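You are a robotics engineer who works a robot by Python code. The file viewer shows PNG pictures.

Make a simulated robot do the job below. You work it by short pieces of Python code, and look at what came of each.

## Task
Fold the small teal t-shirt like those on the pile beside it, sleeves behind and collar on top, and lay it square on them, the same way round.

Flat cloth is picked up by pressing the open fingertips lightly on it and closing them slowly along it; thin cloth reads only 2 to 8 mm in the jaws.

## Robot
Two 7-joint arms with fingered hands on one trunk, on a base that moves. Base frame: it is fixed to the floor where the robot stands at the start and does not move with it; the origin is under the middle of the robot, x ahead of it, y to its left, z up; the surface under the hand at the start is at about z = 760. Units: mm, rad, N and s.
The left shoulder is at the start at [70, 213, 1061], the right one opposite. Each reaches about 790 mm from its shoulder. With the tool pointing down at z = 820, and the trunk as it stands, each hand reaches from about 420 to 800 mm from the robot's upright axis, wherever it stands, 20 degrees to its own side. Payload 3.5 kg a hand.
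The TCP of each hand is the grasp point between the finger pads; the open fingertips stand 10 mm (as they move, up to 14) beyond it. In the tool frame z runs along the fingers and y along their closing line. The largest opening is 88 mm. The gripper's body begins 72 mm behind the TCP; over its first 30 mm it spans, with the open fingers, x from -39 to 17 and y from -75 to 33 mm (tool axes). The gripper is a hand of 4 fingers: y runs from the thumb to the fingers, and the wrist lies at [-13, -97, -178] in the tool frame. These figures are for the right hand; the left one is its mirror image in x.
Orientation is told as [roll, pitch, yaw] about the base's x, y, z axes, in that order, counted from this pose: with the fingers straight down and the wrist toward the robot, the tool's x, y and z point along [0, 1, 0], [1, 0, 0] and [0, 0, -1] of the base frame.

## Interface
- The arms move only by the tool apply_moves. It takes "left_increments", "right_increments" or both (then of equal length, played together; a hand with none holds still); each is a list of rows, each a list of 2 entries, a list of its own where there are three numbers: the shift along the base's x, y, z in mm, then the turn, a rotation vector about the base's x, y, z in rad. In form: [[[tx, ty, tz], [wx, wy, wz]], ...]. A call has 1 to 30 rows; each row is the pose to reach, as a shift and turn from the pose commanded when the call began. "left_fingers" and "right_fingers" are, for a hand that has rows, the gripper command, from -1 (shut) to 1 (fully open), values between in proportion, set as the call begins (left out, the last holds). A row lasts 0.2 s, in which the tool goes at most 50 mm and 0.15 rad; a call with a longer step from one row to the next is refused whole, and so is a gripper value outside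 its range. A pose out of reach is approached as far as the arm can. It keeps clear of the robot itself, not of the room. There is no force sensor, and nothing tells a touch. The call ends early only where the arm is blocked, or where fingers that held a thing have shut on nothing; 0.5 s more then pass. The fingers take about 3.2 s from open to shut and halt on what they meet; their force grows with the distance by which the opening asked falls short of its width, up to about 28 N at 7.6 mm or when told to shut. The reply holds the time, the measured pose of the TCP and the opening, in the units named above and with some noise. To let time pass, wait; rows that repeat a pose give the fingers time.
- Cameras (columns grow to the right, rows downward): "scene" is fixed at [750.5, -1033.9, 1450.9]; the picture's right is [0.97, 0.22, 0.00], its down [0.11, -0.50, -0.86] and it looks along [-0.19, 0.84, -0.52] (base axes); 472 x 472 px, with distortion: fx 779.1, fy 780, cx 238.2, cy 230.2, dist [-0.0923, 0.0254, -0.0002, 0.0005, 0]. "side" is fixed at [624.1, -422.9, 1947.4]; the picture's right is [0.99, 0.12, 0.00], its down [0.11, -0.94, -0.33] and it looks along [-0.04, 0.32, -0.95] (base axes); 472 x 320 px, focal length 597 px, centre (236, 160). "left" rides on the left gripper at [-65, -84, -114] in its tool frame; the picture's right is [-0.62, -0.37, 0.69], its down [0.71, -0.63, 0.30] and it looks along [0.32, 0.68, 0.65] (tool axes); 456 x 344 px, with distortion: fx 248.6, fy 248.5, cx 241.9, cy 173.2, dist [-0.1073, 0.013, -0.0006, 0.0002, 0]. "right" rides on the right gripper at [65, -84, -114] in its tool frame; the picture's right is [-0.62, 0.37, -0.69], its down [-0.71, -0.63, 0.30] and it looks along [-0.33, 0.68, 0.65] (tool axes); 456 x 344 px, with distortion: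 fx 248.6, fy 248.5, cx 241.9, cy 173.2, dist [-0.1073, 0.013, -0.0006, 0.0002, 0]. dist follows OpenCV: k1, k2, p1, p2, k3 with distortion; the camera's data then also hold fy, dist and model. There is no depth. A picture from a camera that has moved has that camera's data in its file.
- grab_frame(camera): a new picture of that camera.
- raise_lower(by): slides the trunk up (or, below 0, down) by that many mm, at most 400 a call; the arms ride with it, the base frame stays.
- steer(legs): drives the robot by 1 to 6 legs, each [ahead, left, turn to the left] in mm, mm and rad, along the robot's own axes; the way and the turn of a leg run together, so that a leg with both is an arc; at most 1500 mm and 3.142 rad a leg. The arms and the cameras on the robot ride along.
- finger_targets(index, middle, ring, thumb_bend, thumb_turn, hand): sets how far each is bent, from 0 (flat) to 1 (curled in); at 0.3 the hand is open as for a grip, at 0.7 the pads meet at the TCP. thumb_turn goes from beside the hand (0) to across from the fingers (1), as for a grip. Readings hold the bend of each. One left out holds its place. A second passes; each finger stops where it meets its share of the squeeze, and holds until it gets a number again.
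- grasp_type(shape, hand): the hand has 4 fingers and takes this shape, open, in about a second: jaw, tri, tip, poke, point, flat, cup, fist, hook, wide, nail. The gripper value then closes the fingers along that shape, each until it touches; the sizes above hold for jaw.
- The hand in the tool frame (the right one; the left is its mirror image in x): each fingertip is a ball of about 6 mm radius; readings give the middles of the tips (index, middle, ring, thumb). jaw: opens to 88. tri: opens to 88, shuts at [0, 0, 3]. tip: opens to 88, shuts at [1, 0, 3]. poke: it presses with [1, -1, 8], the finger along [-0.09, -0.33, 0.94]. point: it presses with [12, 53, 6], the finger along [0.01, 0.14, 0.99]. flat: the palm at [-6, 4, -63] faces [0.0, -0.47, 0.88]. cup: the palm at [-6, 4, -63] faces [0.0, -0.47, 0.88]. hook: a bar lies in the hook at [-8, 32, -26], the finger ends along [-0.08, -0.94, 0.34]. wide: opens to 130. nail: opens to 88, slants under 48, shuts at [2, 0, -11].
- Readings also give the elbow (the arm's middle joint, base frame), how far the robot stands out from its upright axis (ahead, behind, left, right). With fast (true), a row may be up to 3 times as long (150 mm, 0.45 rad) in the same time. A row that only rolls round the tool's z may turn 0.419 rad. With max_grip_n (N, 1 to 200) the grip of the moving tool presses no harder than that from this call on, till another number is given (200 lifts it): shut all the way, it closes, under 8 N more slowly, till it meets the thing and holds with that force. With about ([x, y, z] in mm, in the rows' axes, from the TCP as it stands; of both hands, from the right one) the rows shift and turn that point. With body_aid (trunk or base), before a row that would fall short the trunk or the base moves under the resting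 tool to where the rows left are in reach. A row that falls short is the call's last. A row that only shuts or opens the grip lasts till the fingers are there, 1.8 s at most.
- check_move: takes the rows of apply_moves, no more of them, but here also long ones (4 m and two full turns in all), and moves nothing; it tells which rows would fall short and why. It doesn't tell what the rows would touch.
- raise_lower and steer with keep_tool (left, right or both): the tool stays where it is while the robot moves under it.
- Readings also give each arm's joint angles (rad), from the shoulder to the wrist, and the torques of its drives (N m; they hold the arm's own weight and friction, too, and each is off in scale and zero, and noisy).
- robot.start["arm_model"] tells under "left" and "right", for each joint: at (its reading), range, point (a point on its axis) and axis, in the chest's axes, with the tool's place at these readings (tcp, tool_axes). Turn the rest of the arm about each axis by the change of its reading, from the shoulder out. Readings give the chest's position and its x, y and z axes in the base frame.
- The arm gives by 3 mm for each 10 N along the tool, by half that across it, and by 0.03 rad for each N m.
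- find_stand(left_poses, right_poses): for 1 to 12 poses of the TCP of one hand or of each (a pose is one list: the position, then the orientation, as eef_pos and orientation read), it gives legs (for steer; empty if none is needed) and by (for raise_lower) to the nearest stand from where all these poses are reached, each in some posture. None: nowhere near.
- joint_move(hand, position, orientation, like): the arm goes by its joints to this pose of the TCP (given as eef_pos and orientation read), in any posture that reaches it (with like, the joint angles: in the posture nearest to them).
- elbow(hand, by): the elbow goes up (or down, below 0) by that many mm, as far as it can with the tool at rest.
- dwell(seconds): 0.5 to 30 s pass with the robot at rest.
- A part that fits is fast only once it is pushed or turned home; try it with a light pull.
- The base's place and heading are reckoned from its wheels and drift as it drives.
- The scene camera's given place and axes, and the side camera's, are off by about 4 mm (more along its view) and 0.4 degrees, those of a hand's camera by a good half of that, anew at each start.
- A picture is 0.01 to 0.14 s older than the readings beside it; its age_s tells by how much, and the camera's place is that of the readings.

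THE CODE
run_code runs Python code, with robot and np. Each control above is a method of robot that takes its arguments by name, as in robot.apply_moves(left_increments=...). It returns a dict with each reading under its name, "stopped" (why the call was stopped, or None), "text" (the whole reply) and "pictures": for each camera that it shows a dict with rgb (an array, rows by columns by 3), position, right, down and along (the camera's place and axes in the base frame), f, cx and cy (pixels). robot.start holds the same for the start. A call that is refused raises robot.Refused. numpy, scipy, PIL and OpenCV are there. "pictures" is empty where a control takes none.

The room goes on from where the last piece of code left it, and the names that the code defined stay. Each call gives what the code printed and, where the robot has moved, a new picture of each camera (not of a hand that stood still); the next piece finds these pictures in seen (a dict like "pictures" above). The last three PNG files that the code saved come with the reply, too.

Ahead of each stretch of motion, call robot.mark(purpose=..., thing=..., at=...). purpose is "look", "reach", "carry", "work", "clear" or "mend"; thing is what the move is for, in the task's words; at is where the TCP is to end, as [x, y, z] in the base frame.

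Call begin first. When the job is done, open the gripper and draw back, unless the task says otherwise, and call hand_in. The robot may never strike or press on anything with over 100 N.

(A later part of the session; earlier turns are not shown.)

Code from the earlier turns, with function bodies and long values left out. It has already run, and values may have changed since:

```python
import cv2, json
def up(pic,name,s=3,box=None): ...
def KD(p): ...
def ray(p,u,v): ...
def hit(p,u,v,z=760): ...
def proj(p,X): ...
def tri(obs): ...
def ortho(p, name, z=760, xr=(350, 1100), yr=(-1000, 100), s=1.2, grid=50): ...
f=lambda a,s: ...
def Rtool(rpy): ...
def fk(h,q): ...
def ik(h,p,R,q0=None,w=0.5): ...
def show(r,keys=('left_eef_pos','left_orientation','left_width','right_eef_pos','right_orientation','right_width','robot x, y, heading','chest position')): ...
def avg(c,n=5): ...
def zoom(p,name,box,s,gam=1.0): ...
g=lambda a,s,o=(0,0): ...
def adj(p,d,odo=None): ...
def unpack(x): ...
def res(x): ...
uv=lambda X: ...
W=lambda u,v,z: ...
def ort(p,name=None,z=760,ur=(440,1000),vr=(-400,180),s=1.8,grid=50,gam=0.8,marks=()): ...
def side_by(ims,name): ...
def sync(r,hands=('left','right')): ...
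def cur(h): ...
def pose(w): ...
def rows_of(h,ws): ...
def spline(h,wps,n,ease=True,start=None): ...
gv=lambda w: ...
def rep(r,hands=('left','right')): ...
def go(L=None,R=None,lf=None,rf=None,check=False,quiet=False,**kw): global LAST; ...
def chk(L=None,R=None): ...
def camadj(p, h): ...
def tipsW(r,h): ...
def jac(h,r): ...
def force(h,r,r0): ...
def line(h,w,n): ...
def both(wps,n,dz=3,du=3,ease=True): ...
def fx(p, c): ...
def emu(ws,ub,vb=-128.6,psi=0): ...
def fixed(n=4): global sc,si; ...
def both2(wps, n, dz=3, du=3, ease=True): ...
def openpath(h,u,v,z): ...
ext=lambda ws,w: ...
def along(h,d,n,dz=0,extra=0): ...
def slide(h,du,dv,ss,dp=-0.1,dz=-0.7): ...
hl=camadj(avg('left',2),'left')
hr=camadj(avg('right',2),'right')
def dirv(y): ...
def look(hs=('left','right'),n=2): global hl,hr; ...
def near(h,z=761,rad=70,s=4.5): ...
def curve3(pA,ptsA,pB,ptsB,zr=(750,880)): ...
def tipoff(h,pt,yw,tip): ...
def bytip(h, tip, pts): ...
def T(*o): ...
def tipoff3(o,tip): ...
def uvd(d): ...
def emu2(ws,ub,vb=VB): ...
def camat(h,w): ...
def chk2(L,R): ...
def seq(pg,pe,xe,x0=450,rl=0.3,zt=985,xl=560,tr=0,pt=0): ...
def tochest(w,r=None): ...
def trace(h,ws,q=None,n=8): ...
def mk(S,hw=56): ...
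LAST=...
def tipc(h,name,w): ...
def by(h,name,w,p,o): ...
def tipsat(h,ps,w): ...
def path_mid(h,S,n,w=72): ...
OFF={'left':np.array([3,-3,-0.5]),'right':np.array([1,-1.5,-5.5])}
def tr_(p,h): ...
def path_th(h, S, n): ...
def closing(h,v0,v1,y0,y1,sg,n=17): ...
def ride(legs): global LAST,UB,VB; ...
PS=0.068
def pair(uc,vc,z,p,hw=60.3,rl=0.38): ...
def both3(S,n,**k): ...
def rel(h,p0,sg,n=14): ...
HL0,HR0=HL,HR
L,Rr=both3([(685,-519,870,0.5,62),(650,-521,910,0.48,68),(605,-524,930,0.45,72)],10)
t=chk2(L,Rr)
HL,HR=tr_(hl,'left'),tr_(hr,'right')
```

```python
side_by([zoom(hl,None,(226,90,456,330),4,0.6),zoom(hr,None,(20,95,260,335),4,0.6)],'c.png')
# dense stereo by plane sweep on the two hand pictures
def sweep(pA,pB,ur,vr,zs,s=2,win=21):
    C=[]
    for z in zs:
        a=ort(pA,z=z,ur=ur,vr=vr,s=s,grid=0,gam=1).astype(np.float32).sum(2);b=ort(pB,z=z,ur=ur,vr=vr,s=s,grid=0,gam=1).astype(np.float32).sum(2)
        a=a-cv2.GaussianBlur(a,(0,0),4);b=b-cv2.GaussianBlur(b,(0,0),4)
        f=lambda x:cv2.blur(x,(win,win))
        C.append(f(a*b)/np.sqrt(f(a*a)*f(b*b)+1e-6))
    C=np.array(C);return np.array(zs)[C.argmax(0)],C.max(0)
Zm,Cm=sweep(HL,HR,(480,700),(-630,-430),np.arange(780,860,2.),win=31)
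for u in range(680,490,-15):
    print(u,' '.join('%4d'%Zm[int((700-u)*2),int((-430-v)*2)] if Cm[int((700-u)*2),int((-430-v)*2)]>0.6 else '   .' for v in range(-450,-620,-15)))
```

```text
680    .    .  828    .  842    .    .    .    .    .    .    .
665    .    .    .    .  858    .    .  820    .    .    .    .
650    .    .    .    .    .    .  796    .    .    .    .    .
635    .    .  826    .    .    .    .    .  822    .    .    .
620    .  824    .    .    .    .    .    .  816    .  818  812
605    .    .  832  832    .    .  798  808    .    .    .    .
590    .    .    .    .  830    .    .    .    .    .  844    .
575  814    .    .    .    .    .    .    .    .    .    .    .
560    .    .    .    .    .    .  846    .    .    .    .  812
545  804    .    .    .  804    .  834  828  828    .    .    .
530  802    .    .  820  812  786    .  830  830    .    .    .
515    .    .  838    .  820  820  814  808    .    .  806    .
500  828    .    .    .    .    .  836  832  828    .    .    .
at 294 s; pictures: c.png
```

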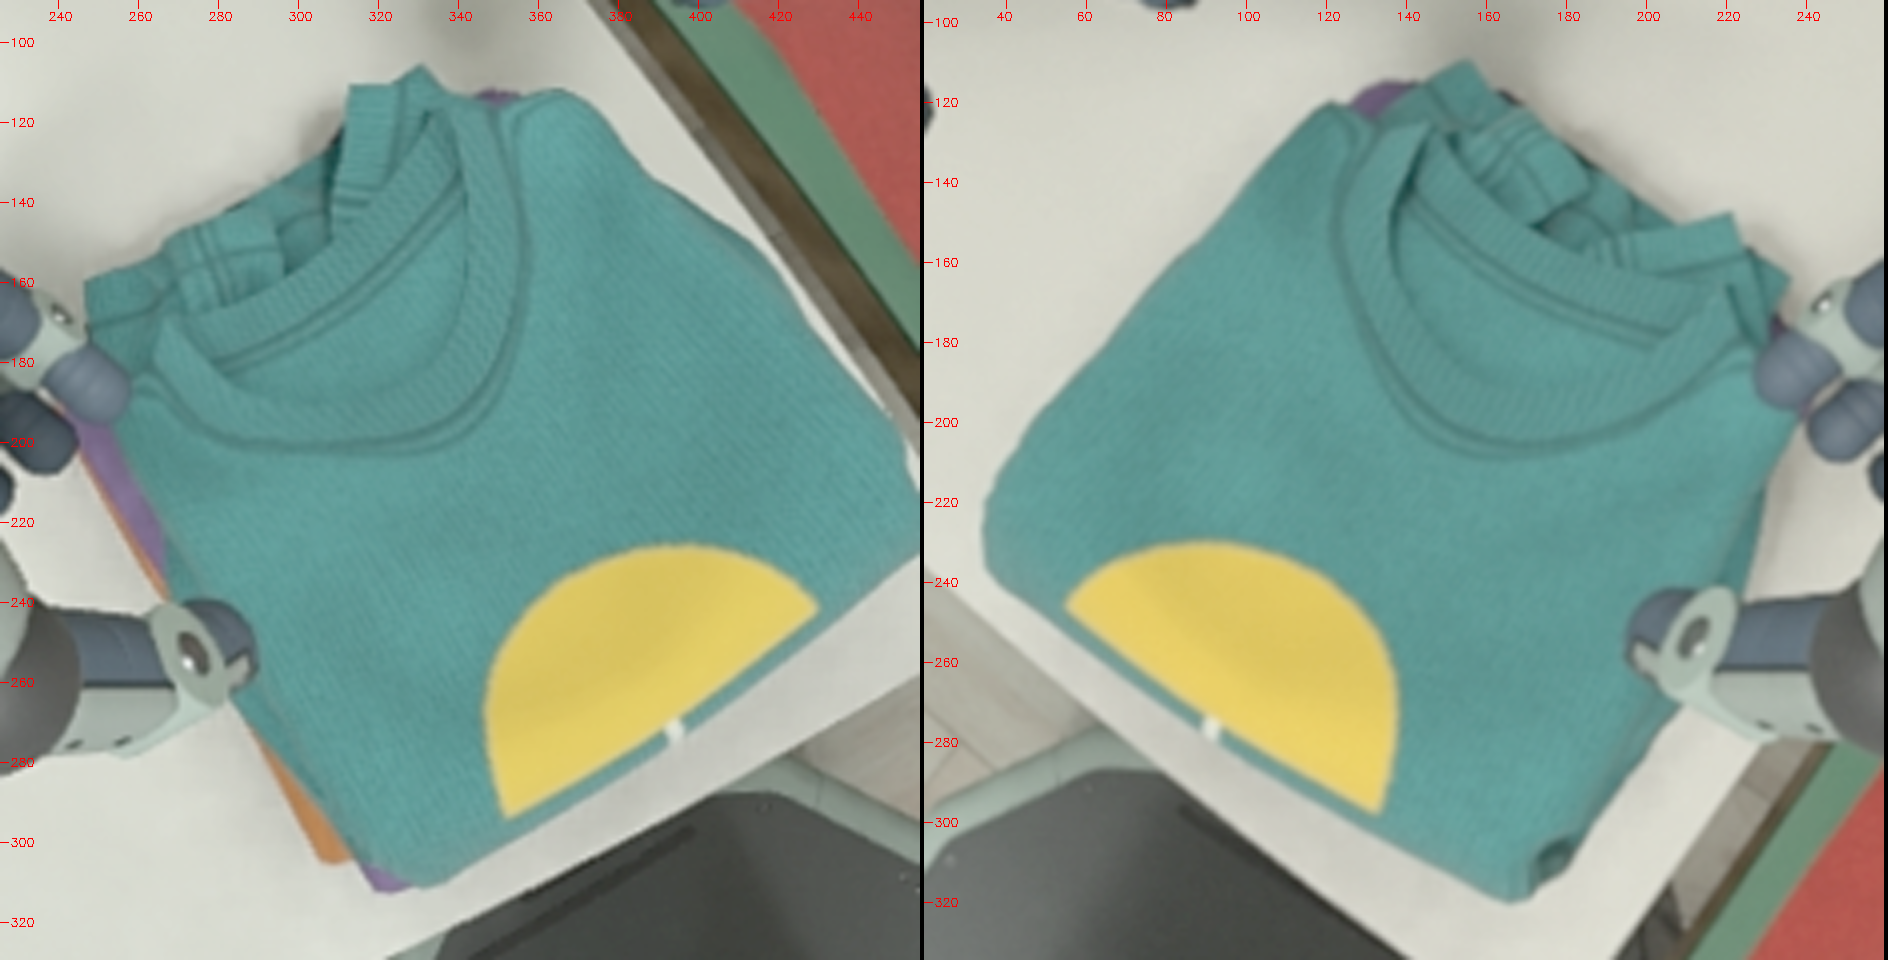

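```python
for n,a,b in[('umb L',(352,294),(55,246)),('umb R',(430,241),(133,298)),('handle',(393,269),(91,274)),('L neck tip',(266,168),(146,125)),('R neck tip',(338,115),(220,165)),('L hem',(247,160),(155,109.5)),('R flap',(313,111),(221,148)),('R hem',(331,105.5),(236,164))]:
    print(n,end=' ');T((HL,*a),(HR,*b))
print(uv(HL['position']).round(),uv(HR['position']).round())
```

```text
umb L [ 506.9 -488.9  823. ] [[0.7, 0.9], [0.8, -0.8]]
umb R [ 513.9 -576.9  825.3] [[1.0, 1.0], [0.7, -1.2]]
handle [ 509.5 -532.9  827.6] [[1.1, 1.3], [1.0, -1.4]]
L neck tip [ 653.5 -477.4  828.7] [[1.0, 1.4], [0.9, -1.4]]
R neck tip [ 661.5 -565.9  844. ] [[0.0, 0.0], [0.0, -0.0]]
L hem [ 680.4 -463.1  805.7] [[0.9, 1.2], [0.8, -1.2]]
R flap [ 685.2 -553.9  823.9] [[0.8, 1.1], [0.7, -1.1]]
R hem [ 684.5 -577.8  813.4] [[0.7, 1.0], [0.6, -1.0]]
[ 582. -474. 1082.] [ 590. -579. 1082.]
at 294 s; pictures: none, as the robot has not moved
```

```python
print('R sh corner');T((HL,368,112),(HR0,210,308))
print('L sh corner');T((HL0,280,299),(HR,121,120))
def bym(h,p,pt,w,rl=0.36,yw=None,name='mid'):
    sg=1 if h=='right' else -1
    return by(h,name,w,np.array(p,float)-OFF[h]+[2.5,-1.2,-1.3],[sg*rl,pt,PS if yw is None else yw])
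aL=bym('left',[672,-452,819],0.62,36);aR=bym('right',[686,-595,825],0.62,36)
print(tipsat('left',aL,36)+OFF['left'],tipsat('right',aR,36)+OFF['right'],np.linalg.norm(camat('left',aL)-camat('right',aR)))
L=spline('left',[bym('left',[664,-449,872],0.55,36),aL],11);Rr=spline('right',[bym('right',[678,-597,876],0.55,36),aR],11)
print(chk2(list(L)+[bym('left',[624,-455,806],0.72,36),bym('left',[660,-450,815],0.65,0),bym('left',[700,-447,812],0.55,36)],list(Rr)+[bym('right',[638,-597,813],0.72,36),bym('right',[670,-592,820],0.65,0),bym('right',[712,-589,818],0.55,36)]))
robot.mark(purpose="mend",thing="shoulders of the teal t-shirt (hem shows behind the collar)",at=W(620,-460,820).tolist())
r=go(L,Rr)
look(n=6);HL,HR=tr_(hl,'left'),tr_(hr,'right')
print((tipsW(r,'left')+OFF['left']).round(1),(tipsW(r,'right')+OFF['right']).round(1))
side_by([zoom(hl,None,(196,60,456,344),3.4,0.6),zoom(hr,None,(0,60,290,344),3.4,0.6)],'c.png')
side_by([ort(HL,z=825,ur=(560,720),vr=(-640,-410),s=3.8,grid=20,marks=(tipsW(r,'left')+OFF['left'])[:,:2]),ort(HR,z=830,ur=(560,720),vr=(-640,-410),s=3.8,grid=20,marks=(tipsW(r,'right')+OFF['right'])[:,:2])],'a.png')
```

```text
R sh corner
[ 652.  -597.4  832.6] [[-0.4, 0.1], [0.3, 0.6]]
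L sh corner
[ 639.6 -451.6  825. ] [[0.9, -2.0], [-1.2, -0.2]]
[[ 678.5 -465.9  822.1]
 [ 674.5 -453.2  817.7]
 [ 672.2 -439.2  815.8]
 [ 638.  -463.8  849.3]] [[ 690.8 -583.1  828.1]
 [ 688.5 -596.2  823.7]
 [ 688.1 -610.3  821.8]
 [ 650.9 -590.7  855.3]] 90.05840891126225
every row is in reach
t 296.5 stopped: None chest z 1060.0
  left meas [ 653.2 -458.   838.6] [-0.36   0.611  0.061] err [-2.6  0.6  1.4] w 36.4 tq [17.58, 0.57, 3.28, -2.61, -0.55, 0.07, -0.02] 
     tips [[-5.0, 22.6, 4.1], [8.8, 24.1, 2.9], [22.7, 23.9, 0.3], [0.0, -25.2, 2.0]] bend [0.54, 0.54, 0.54, 0.53, 1.0]
  right meas [ 669.  -586.5  849.6] [0.356 0.609 0.064] err [-1.7  1.9  1.4] w 35.0 tq [16.54, 1.18, 1.56, -4.67, -0.37, 0.13, -0.06] 
     tips [[5.4, 23.6, 4.1], [-8.1, 25.2, 3.3], [-22.7, 25.2, 0.3], [0.6, -25.2, 3.2]] bend [0.53, 0.53, 0.53, 0.54, 1.0]
[[ 673.8 -466.1  823.4]
 [ 672.1 -452.8  819.5]
 [ 669.7 -439.   817.6]
 [ 634.5 -463.   851. ]] [[ 687.8 -580.4  829. ]
 [ 687.7 -593.4  824.8]
 [ 687.3 -608.2  823. ]
 [ 647.7 -587.8  856.2]]
at 297 s; pictures: scene, right, left, side, c.png, a.png
```

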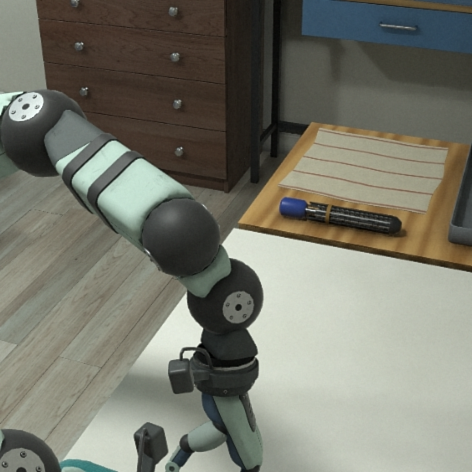

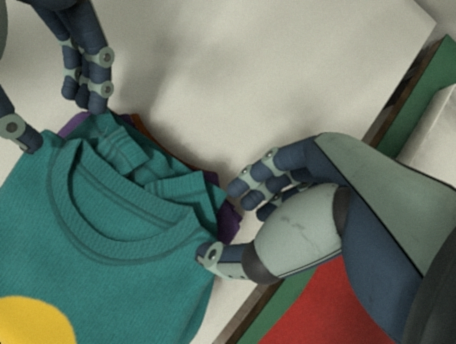

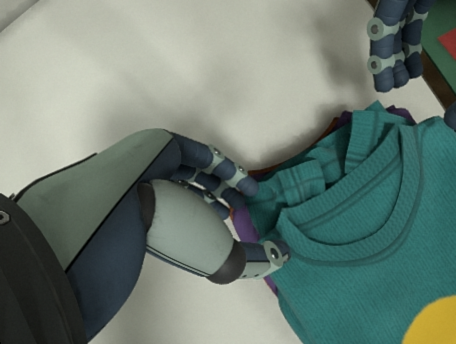

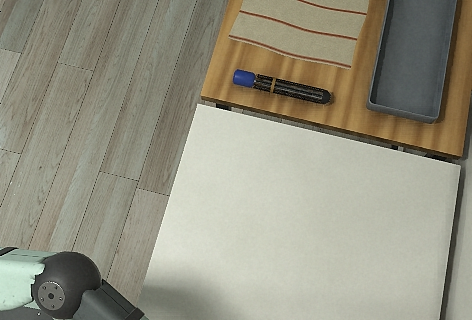

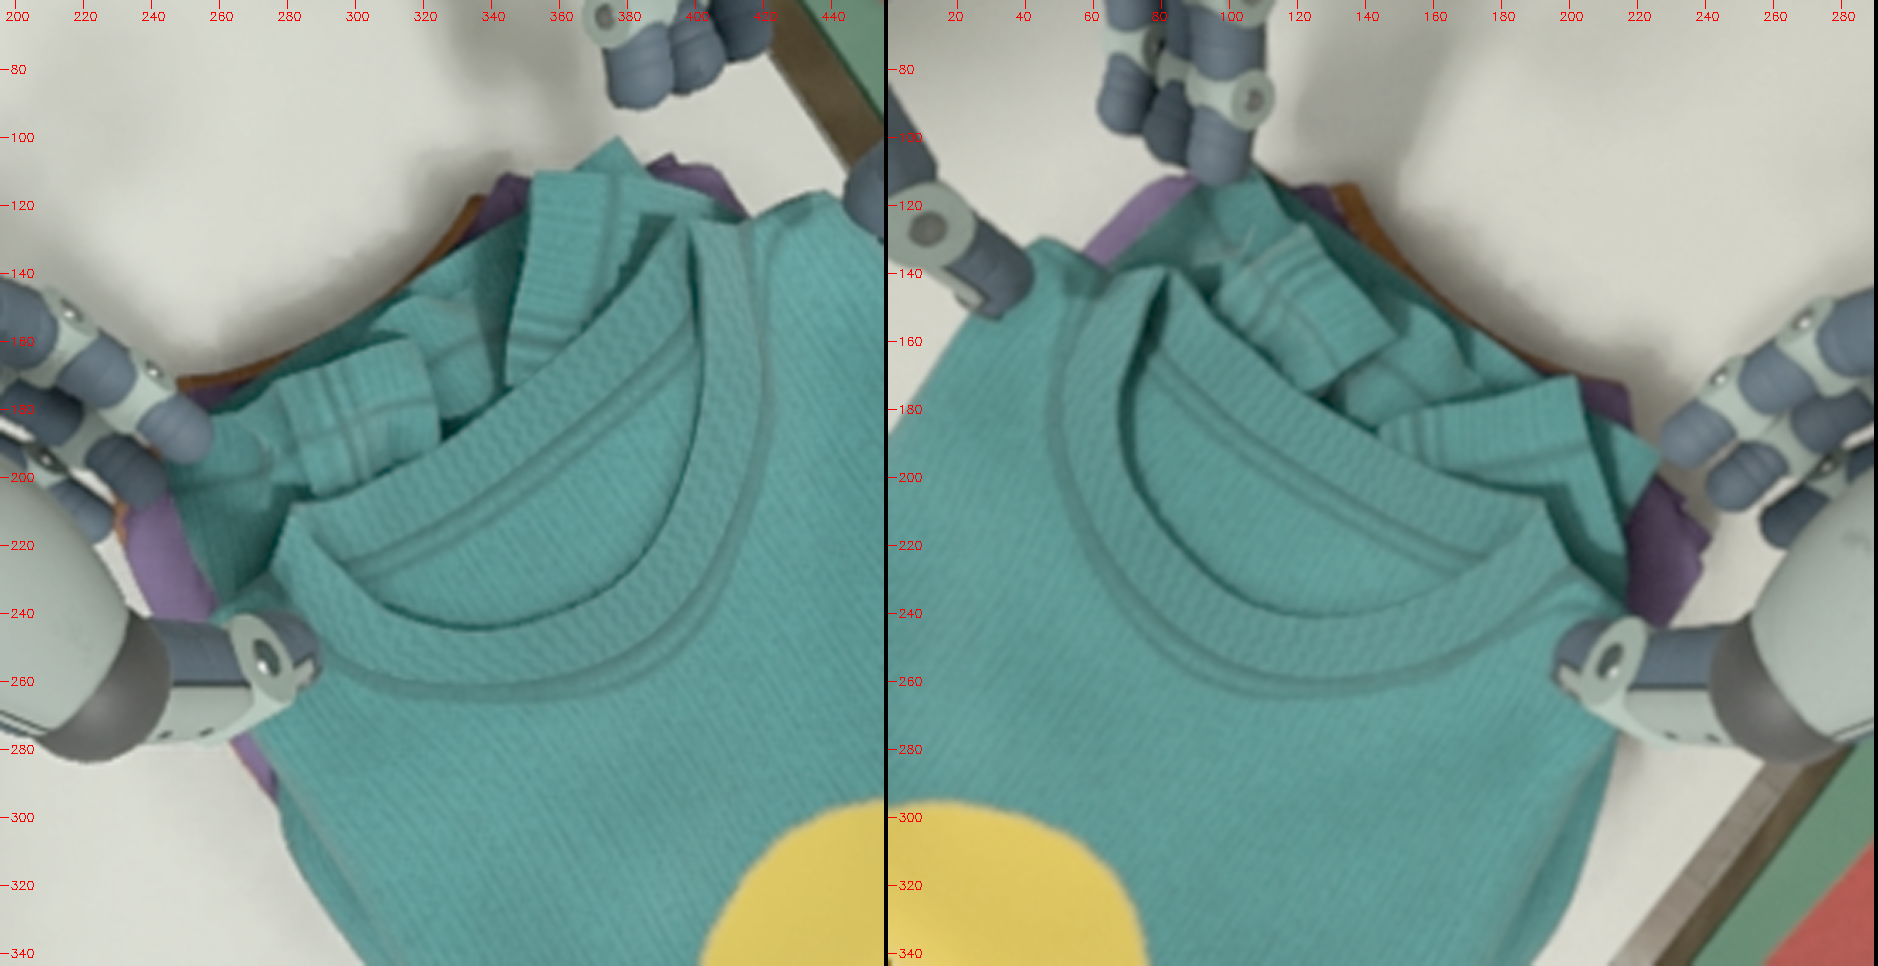

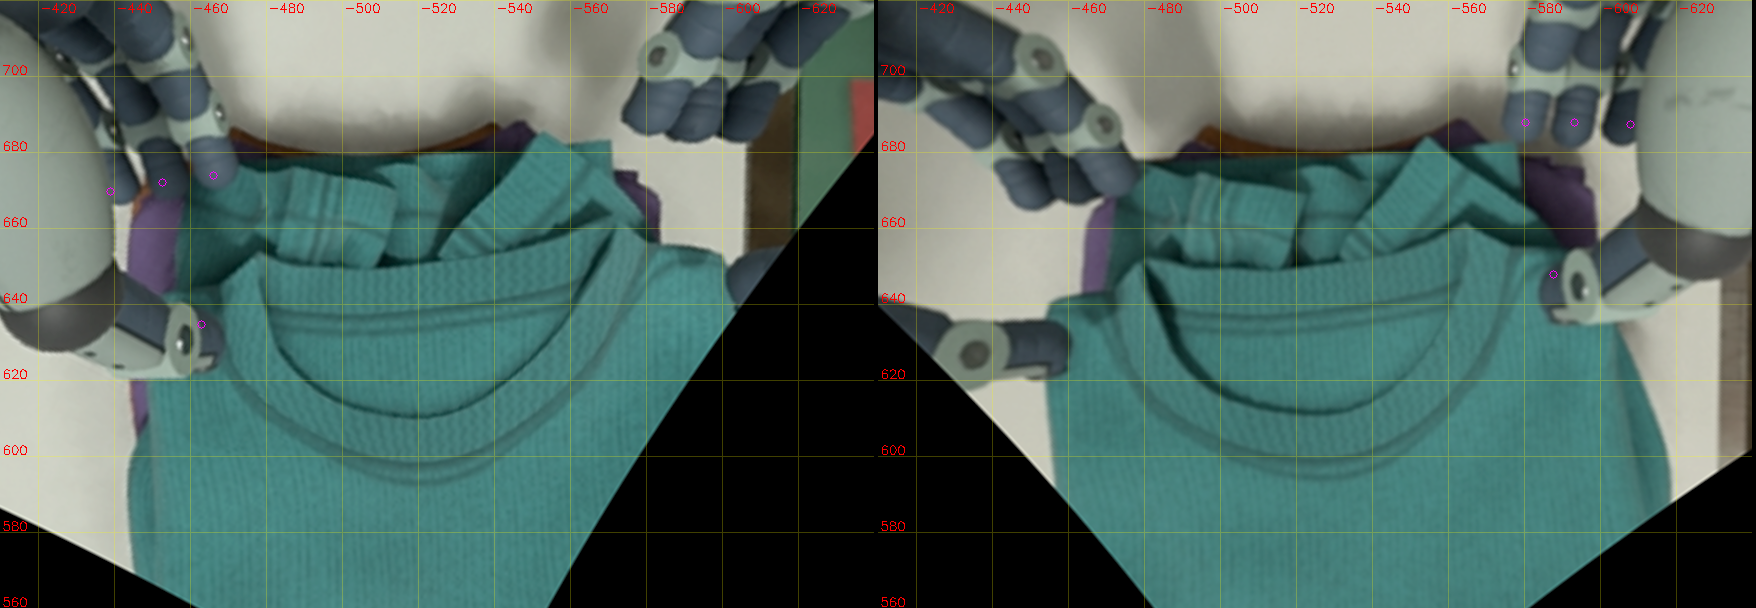

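```python
wl=[bym('left',[657,-455,809],0.7,44,0.27),bym('left',[642,-456,806.5],0.73,44,0.25),bym('left',[623,-458,806.5],0.73,44,0.25)]
wr=[bym('right',[671,-594,816],0.7,44,0.27),bym('right',[656,-594,812.5],0.73,44,0.25),bym('right',[637,-595,812],0.73,44,0.25)]
L=spline('left',wl,10);Rr=spline('right',wr,10);print(chk2(L,Rr),np.linalg.norm(camat('left',L[-1])-camat('right',Rr[-1])))
r=go(L,Rr,lf=gv(44),rf=gv(44))
look(n=6);HL,HR=tr_(hl,'left'),tr_(hr,'right')
print((tipsW(r,'left')+OFF['left']).round(1),(tipsW(r,'right')+OFF['right']).round(1))
side_by([zoom(hl,None,(176,20,456,304),3.3,0.6),zoom(hr,None,(10,20,300,304),3.3,0.6)],'c.png')
side_by([ort(HL,z=828,ur=(560,720),vr=(-640,-410),s=3.8,grid=20,marks=(tipsW(r,'left')+OFF['left'])[:,:2]),ort(HR,z=833,ur=(560,720),vr=(-640,-410),s=3.8,grid=20,marks=(tipsW(r,'right')+OFF['right'])[:,:2])],'a.png')
```

```text
every row is in reach 55.166840487446606
t 299.2 stopped: None chest z 1061.0
  left meas [ 602.9 -464.5  830. ] [-0.248  0.717  0.066] err [-2.5  0.9  1.6] w 43.1 tq [17.44, 0.66, 3.74, -2.61, -0.35, -0.11, 0.0] 
     tips [[-4.9, 28.4, 3.0], [8.7, 28.6, 3.0], [23.2, 27.7, -0.1], [0.3, -27.7, 1.7]] bend [0.5, 0.5, 0.5, 0.51, 1.0]
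  right meas [ 618.5 -586.3  840.2] [0.25  0.722 0.064] err [-1.8  1.7  1.3] w 42.6 tq [16.05, 1.06, 1.66, -4.37, -0.21, 0.01, 0.0] 
     tips [[5.4, 28.4, 4.4], [-9.2, 28.3, 3.4], [-23.6, 27.0, 0.3], [0.1, -29.1, 3.3]] bend [0.5, 0.5, 0.5, 0.51, 1.0]
[[ 626.5 -471.6  809.6]
 [ 623.6 -458.6  806.9]
 [ 621.6 -443.9  807.1]
 [ 583.9 -469.1  846.4]] [[ 638.5 -580.2  813.7]
 [ 637.6 -594.7  811.8]
 [ 637.2 -609.5  812.3]
 [ 595.6 -588.4  851.6]]
at 299 s; pictures: scene, right, left, side, c.png, a.png
```

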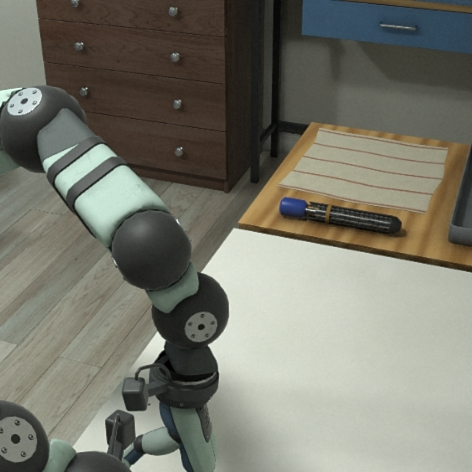

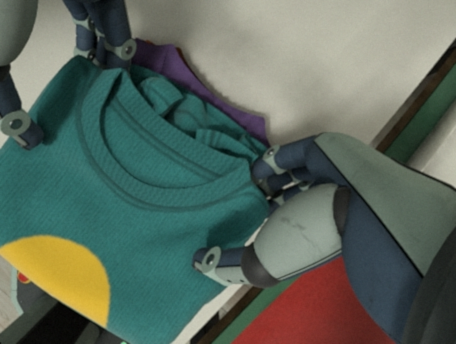

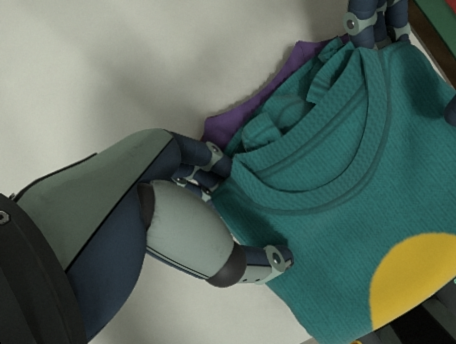

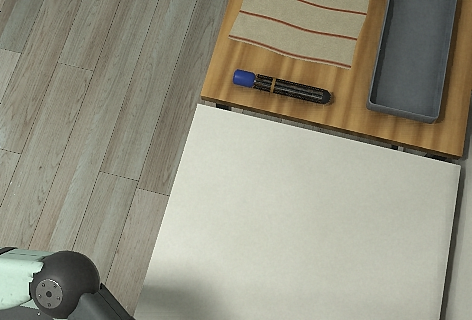

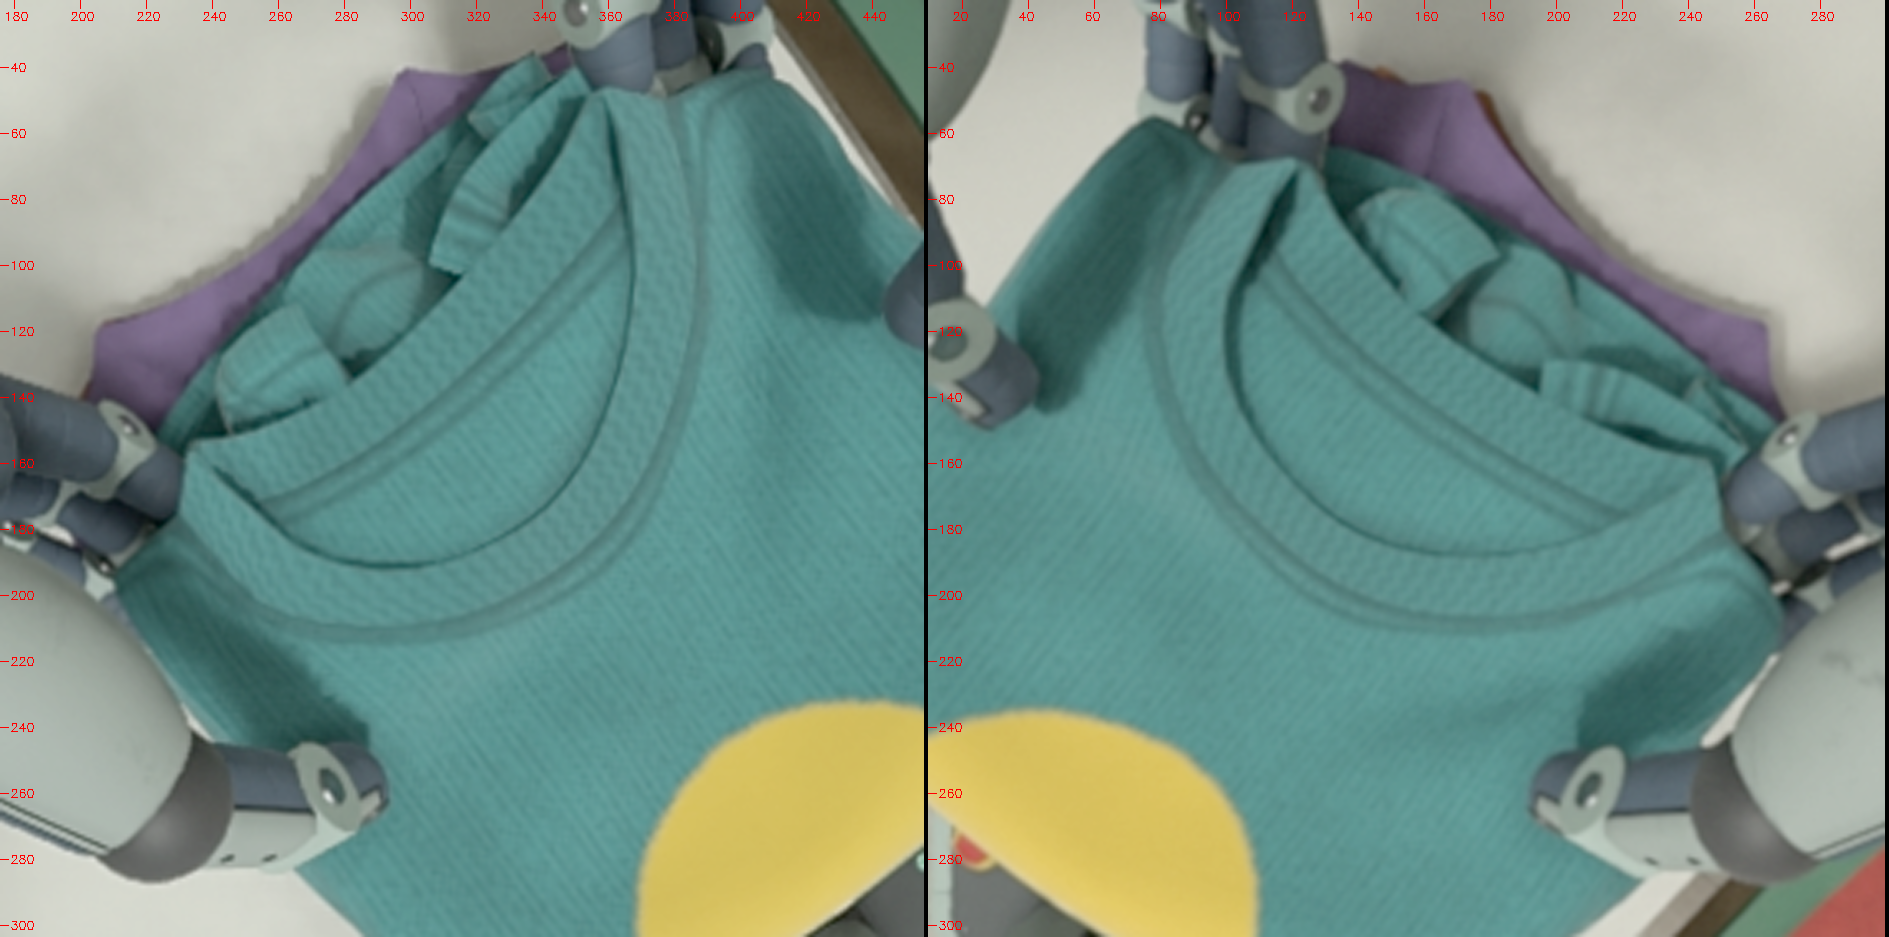

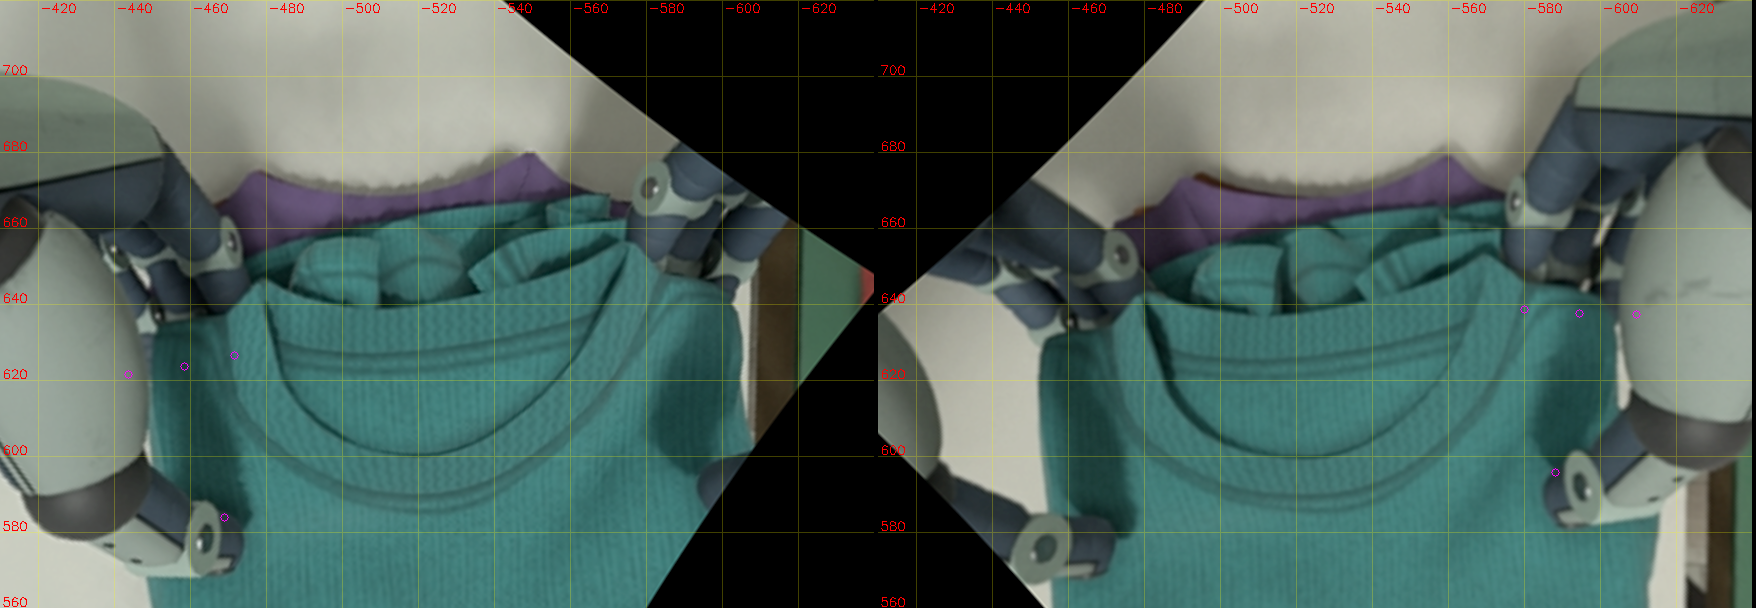

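```python
def cl(h,p0,n=10):
    o=[]
    for i in range(1,n+1):
        w=max(-4,44-27*0.2*i);a=min(1,i/5)
        o.append(bym(h,np.array(p0)+[-2*a,0,11*a],0.73,w,0.25))
    return o
L=cl('left',[623,-458,806.5]);Rr=cl('right',[637,-595,812]);print(chk2(L,Rr))
r=go(L,Rr,lf=-1,rf=-1)
look(n=6);HL,HR=tr_(hl,'left'),tr_(hr,'right')
print((tipsW(r,'left')+OFF['left']).round(1),(tipsW(r,'right')+OFF['right']).round(1))
side_by([zoom(hl,None,(176,40,456,324),3.3,0.6),zoom(hr,None,(10,40,300,324),3.3,0.6)],'c.png')
side_by([ort(HL,z=828,ur=(560,720),vr=(-640,-410),s=3.8,grid=20,marks=(tipsW(r,'left')+OFF['left'])[:,:2]),ort(HR,z=833,ur=(560,720),vr=(-640,-410),s=3.8,grid=20,marks=(tipsW(r,'right')+OFF['right'])[:,:2])],'a.png')
```

```text
every row is in reach
t 301.8 stopped: None chest z 1061.0
  left meas [ 618.9 -464.2  824.7] [-0.248  0.717  0.066] err [-2.4 -0.   1.3] w 0.0 tq [17.51, 1.3, 3.18, -2.91, -0.36, -0.02, 0.01] 
     tips [[-4.9, 2.4, 4.5], [7.0, 2.1, 4.0], [23.3, -0.7, 0.3], [0.2, -10.0, 3.6]] bend [0.7, 0.71, 0.72, 0.7, 1.0]
  right meas [ 634.1 -585.   835.4] [0.249 0.722 0.066] err [-2.1  1.7  1.5] w 0.0 tq [16.44, 1.09, 1.28, -4.67, -0.18, -0.05, -0.05] 
     tips [[6.1, 3.0, 3.8], [-9.2, 3.5, 4.4], [-22.8, -1.1, 0.2], [0.4, -4.5, 3.7]] bend [0.7, 0.71, 0.72, 0.7, 1.0]
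[[ 622.  -473.   820.2]
 [ 619.4 -461.5  818.6]
 [ 615.9 -445.   820.1]
 [ 612.1 -468.5  828.1]] [[ 635.5 -579.6  826.3]
 [ 633.9 -594.5  822.7]
 [ 631.9 -608.8  826.3]
 [ 629.4 -585.6  830.3]]
at 302 s; pictures: scene, right, left, side, c.png, a.png
```

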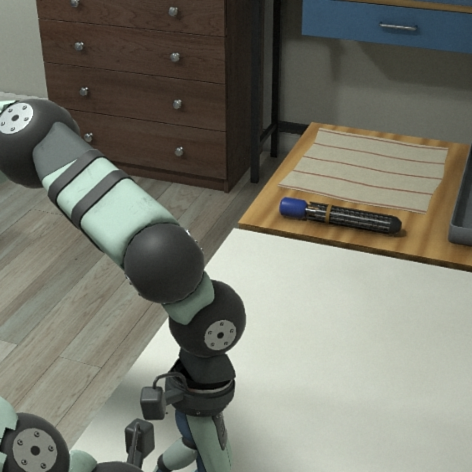

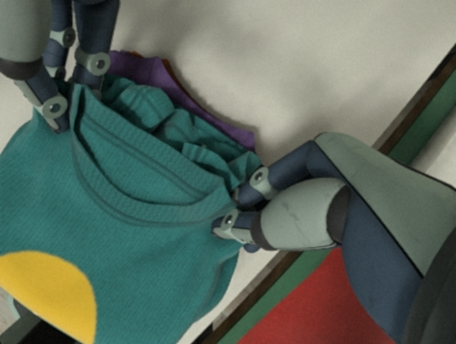

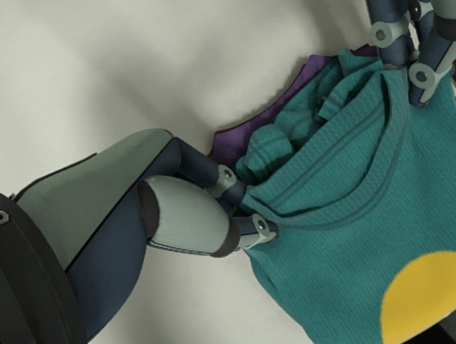

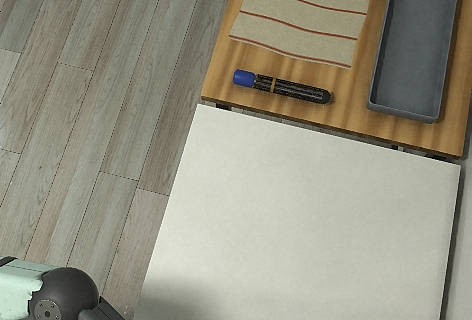

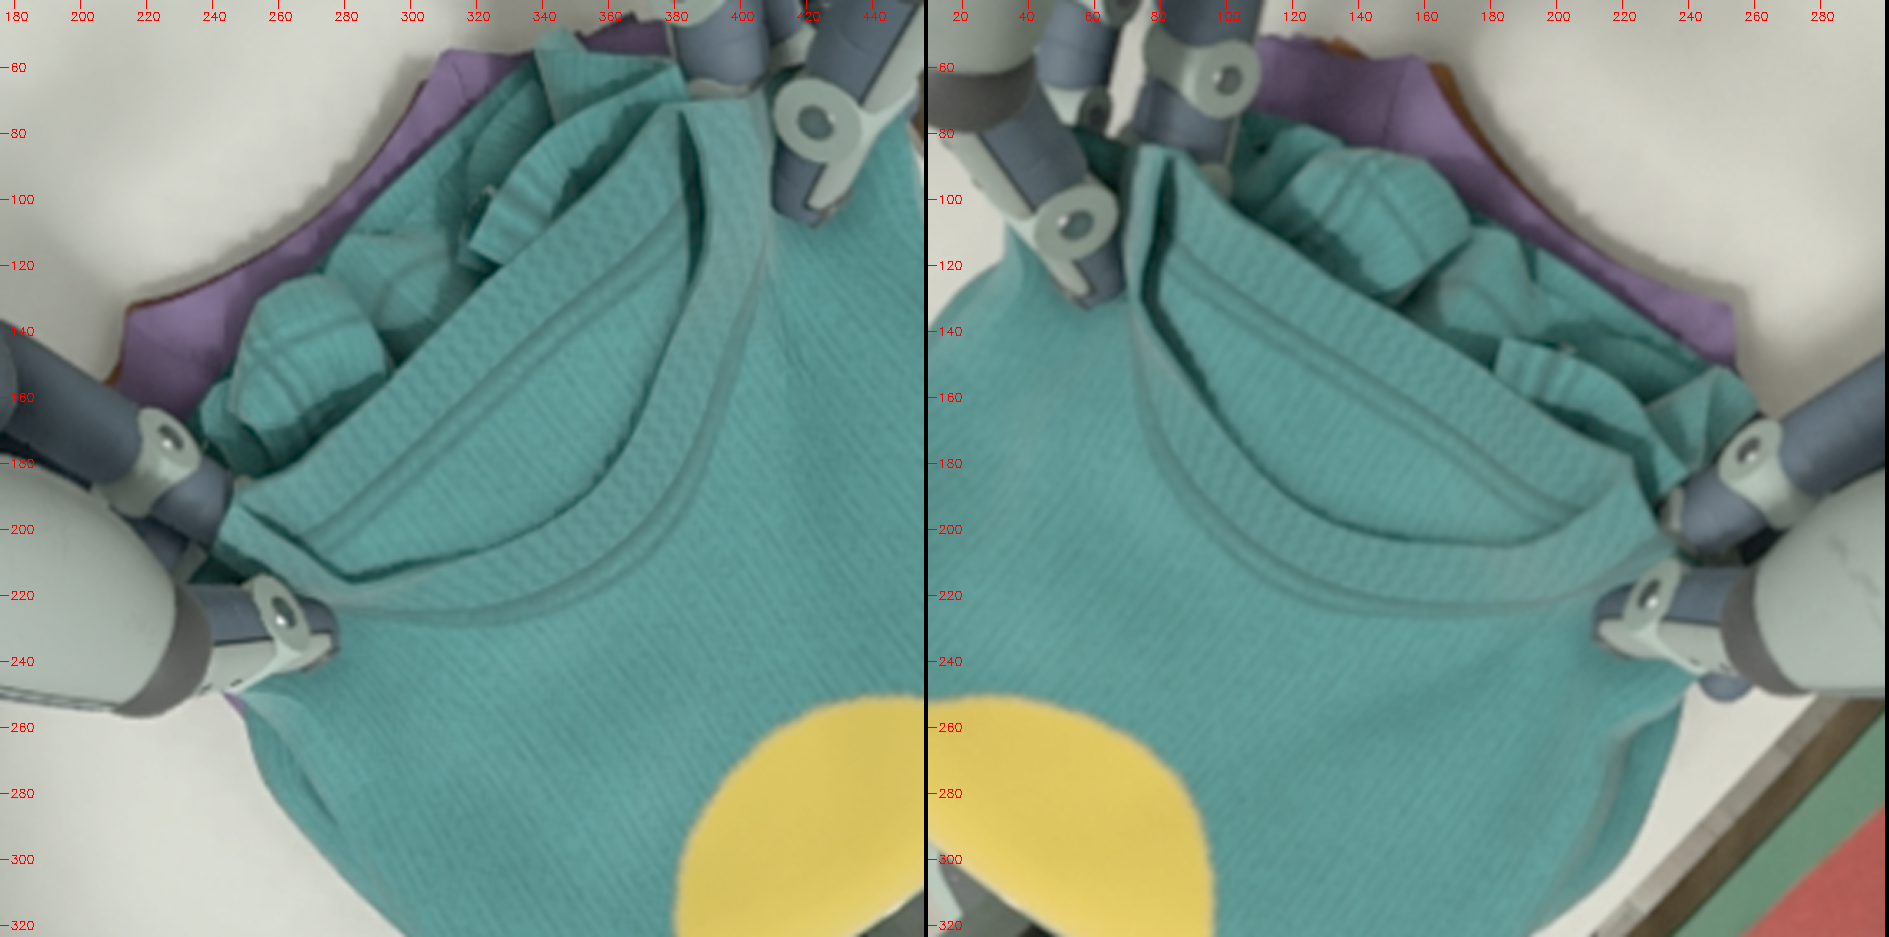

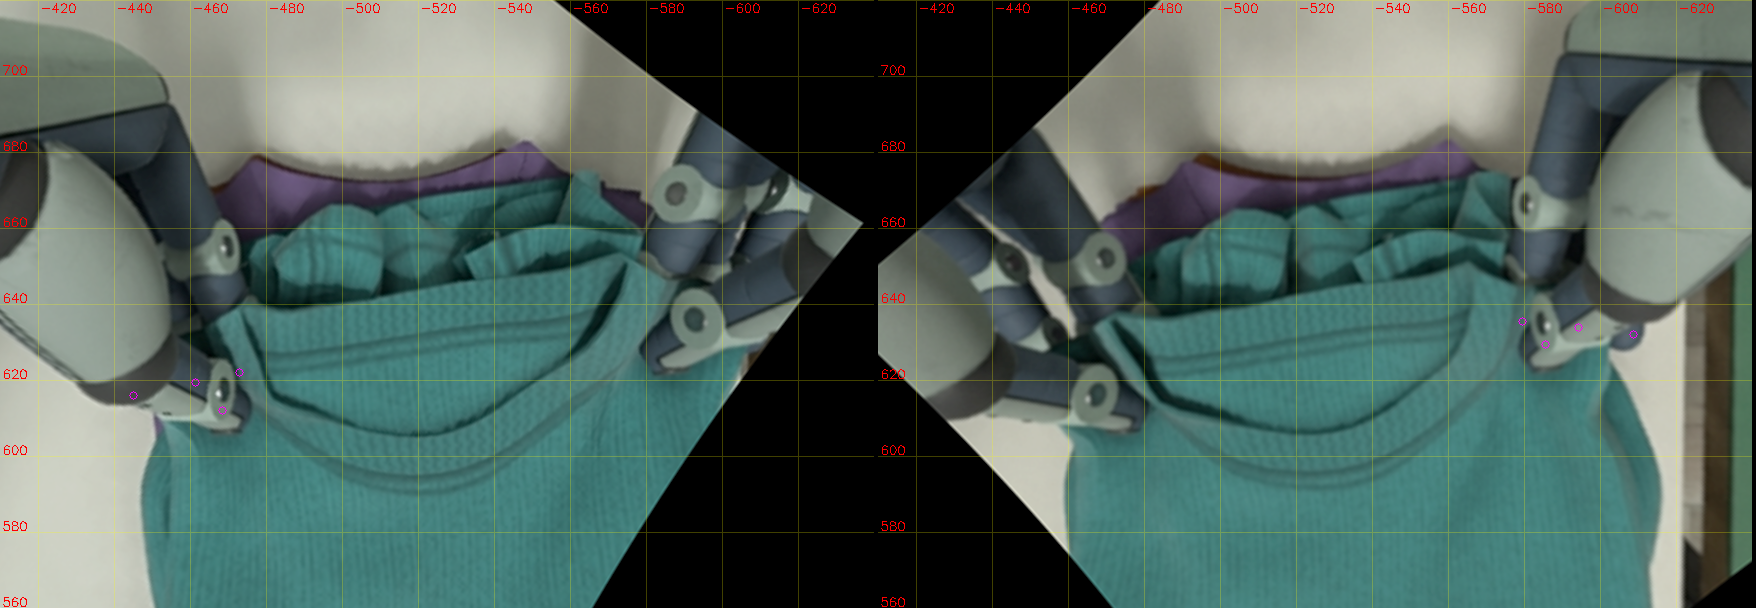

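```python
robot.mark(purpose="work",thing="collar of the teal t-shirt",at=W(657,-459,826).tolist())
a=cur('left');b=cur('right')
L=spline('left',[a+[10,1,8,0,-0.02,0],a+[26,3,9,0,-0.05,0],a+[37,5,3,0,-0.07,0]],10)
Rr=spline('right',[b+[9,1,8,0,-0.02,0],b+[23,3,8,0,-0.05,0],b+[33,5,1,0,-0.07,0]],10);print(chk2(L,Rr))
r=go(L,Rr)
look(n=6);HL,HR=tr_(hl,'left'),tr_(hr,'right')
print((tipsW(r,'left')+OFF['left']).round(1),(tipsW(r,'right')+OFF['right']).round(1))
side_by([zoom(hl,None,(176,40,456,344),3.2,0.6),zoom(hr,None,(0,40,300,344),3.2,0.6)],'c.png')
side_by([ort(HL,z=828,ur=(520,730),vr=(-640,-410),s=3.8,grid=20,marks=(tipsW(r,'left')+OFF['left'])[:,:2]),ort(HR,z=833,ur=(520,730),vr=(-640,-410),s=3.8,grid=20,marks=(tipsW(r,'right')+OFF['right'])[:,:2])],'a.png')
```

```text
every row is in reach
t 304.8 stopped: None chest z 1061.0
  left meas [ 656.4 -458.6  827.9] [-0.246  0.653  0.064] err [-1.9  0.5  1.5] w 0.0 tq [18.01, 1.78, 2.0, -3.8, -0.38, 0.06, -0.04] 
     tips [[-4.9, 2.4, 4.5], [10.1, 1.7, 3.4], [23.3, -0.7, 0.3], [0.8, -8.4, 2.7]] bend [0.7, 0.71, 0.72, 0.7, 1.0]
  right meas [ 667.1 -579.9  836.3] [0.25  0.653 0.068] err [-2.   1.8  1.4] w 0.0 tq [16.73, 0.85, 1.02, -5.21, -0.2, 0.05, -0.03] 
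     tips [[6.1, 3.0, 3.8], [-9.2, 3.5, 4.4], [-22.8, -1.1, 0.2], [-0.5, -4.8, 2.9]] bend [0.69, 0.71, 0.72, 0.7, 1.0]
[[ 659.7 -467.4  823.4]
 [ 656.7 -452.8  821.8]
 [ 653.8 -439.4  823.1]
 [ 651.  -462.   830.3]] [[ 668.7 -574.5  827.3]
 [ 667.5 -589.3  823.5]
 [ 665.2 -603.7  826.8]
 [ 662.5 -581.6  831.4]]
at 305 s; pictures: scene, right, left, side, c.png, a.png
```

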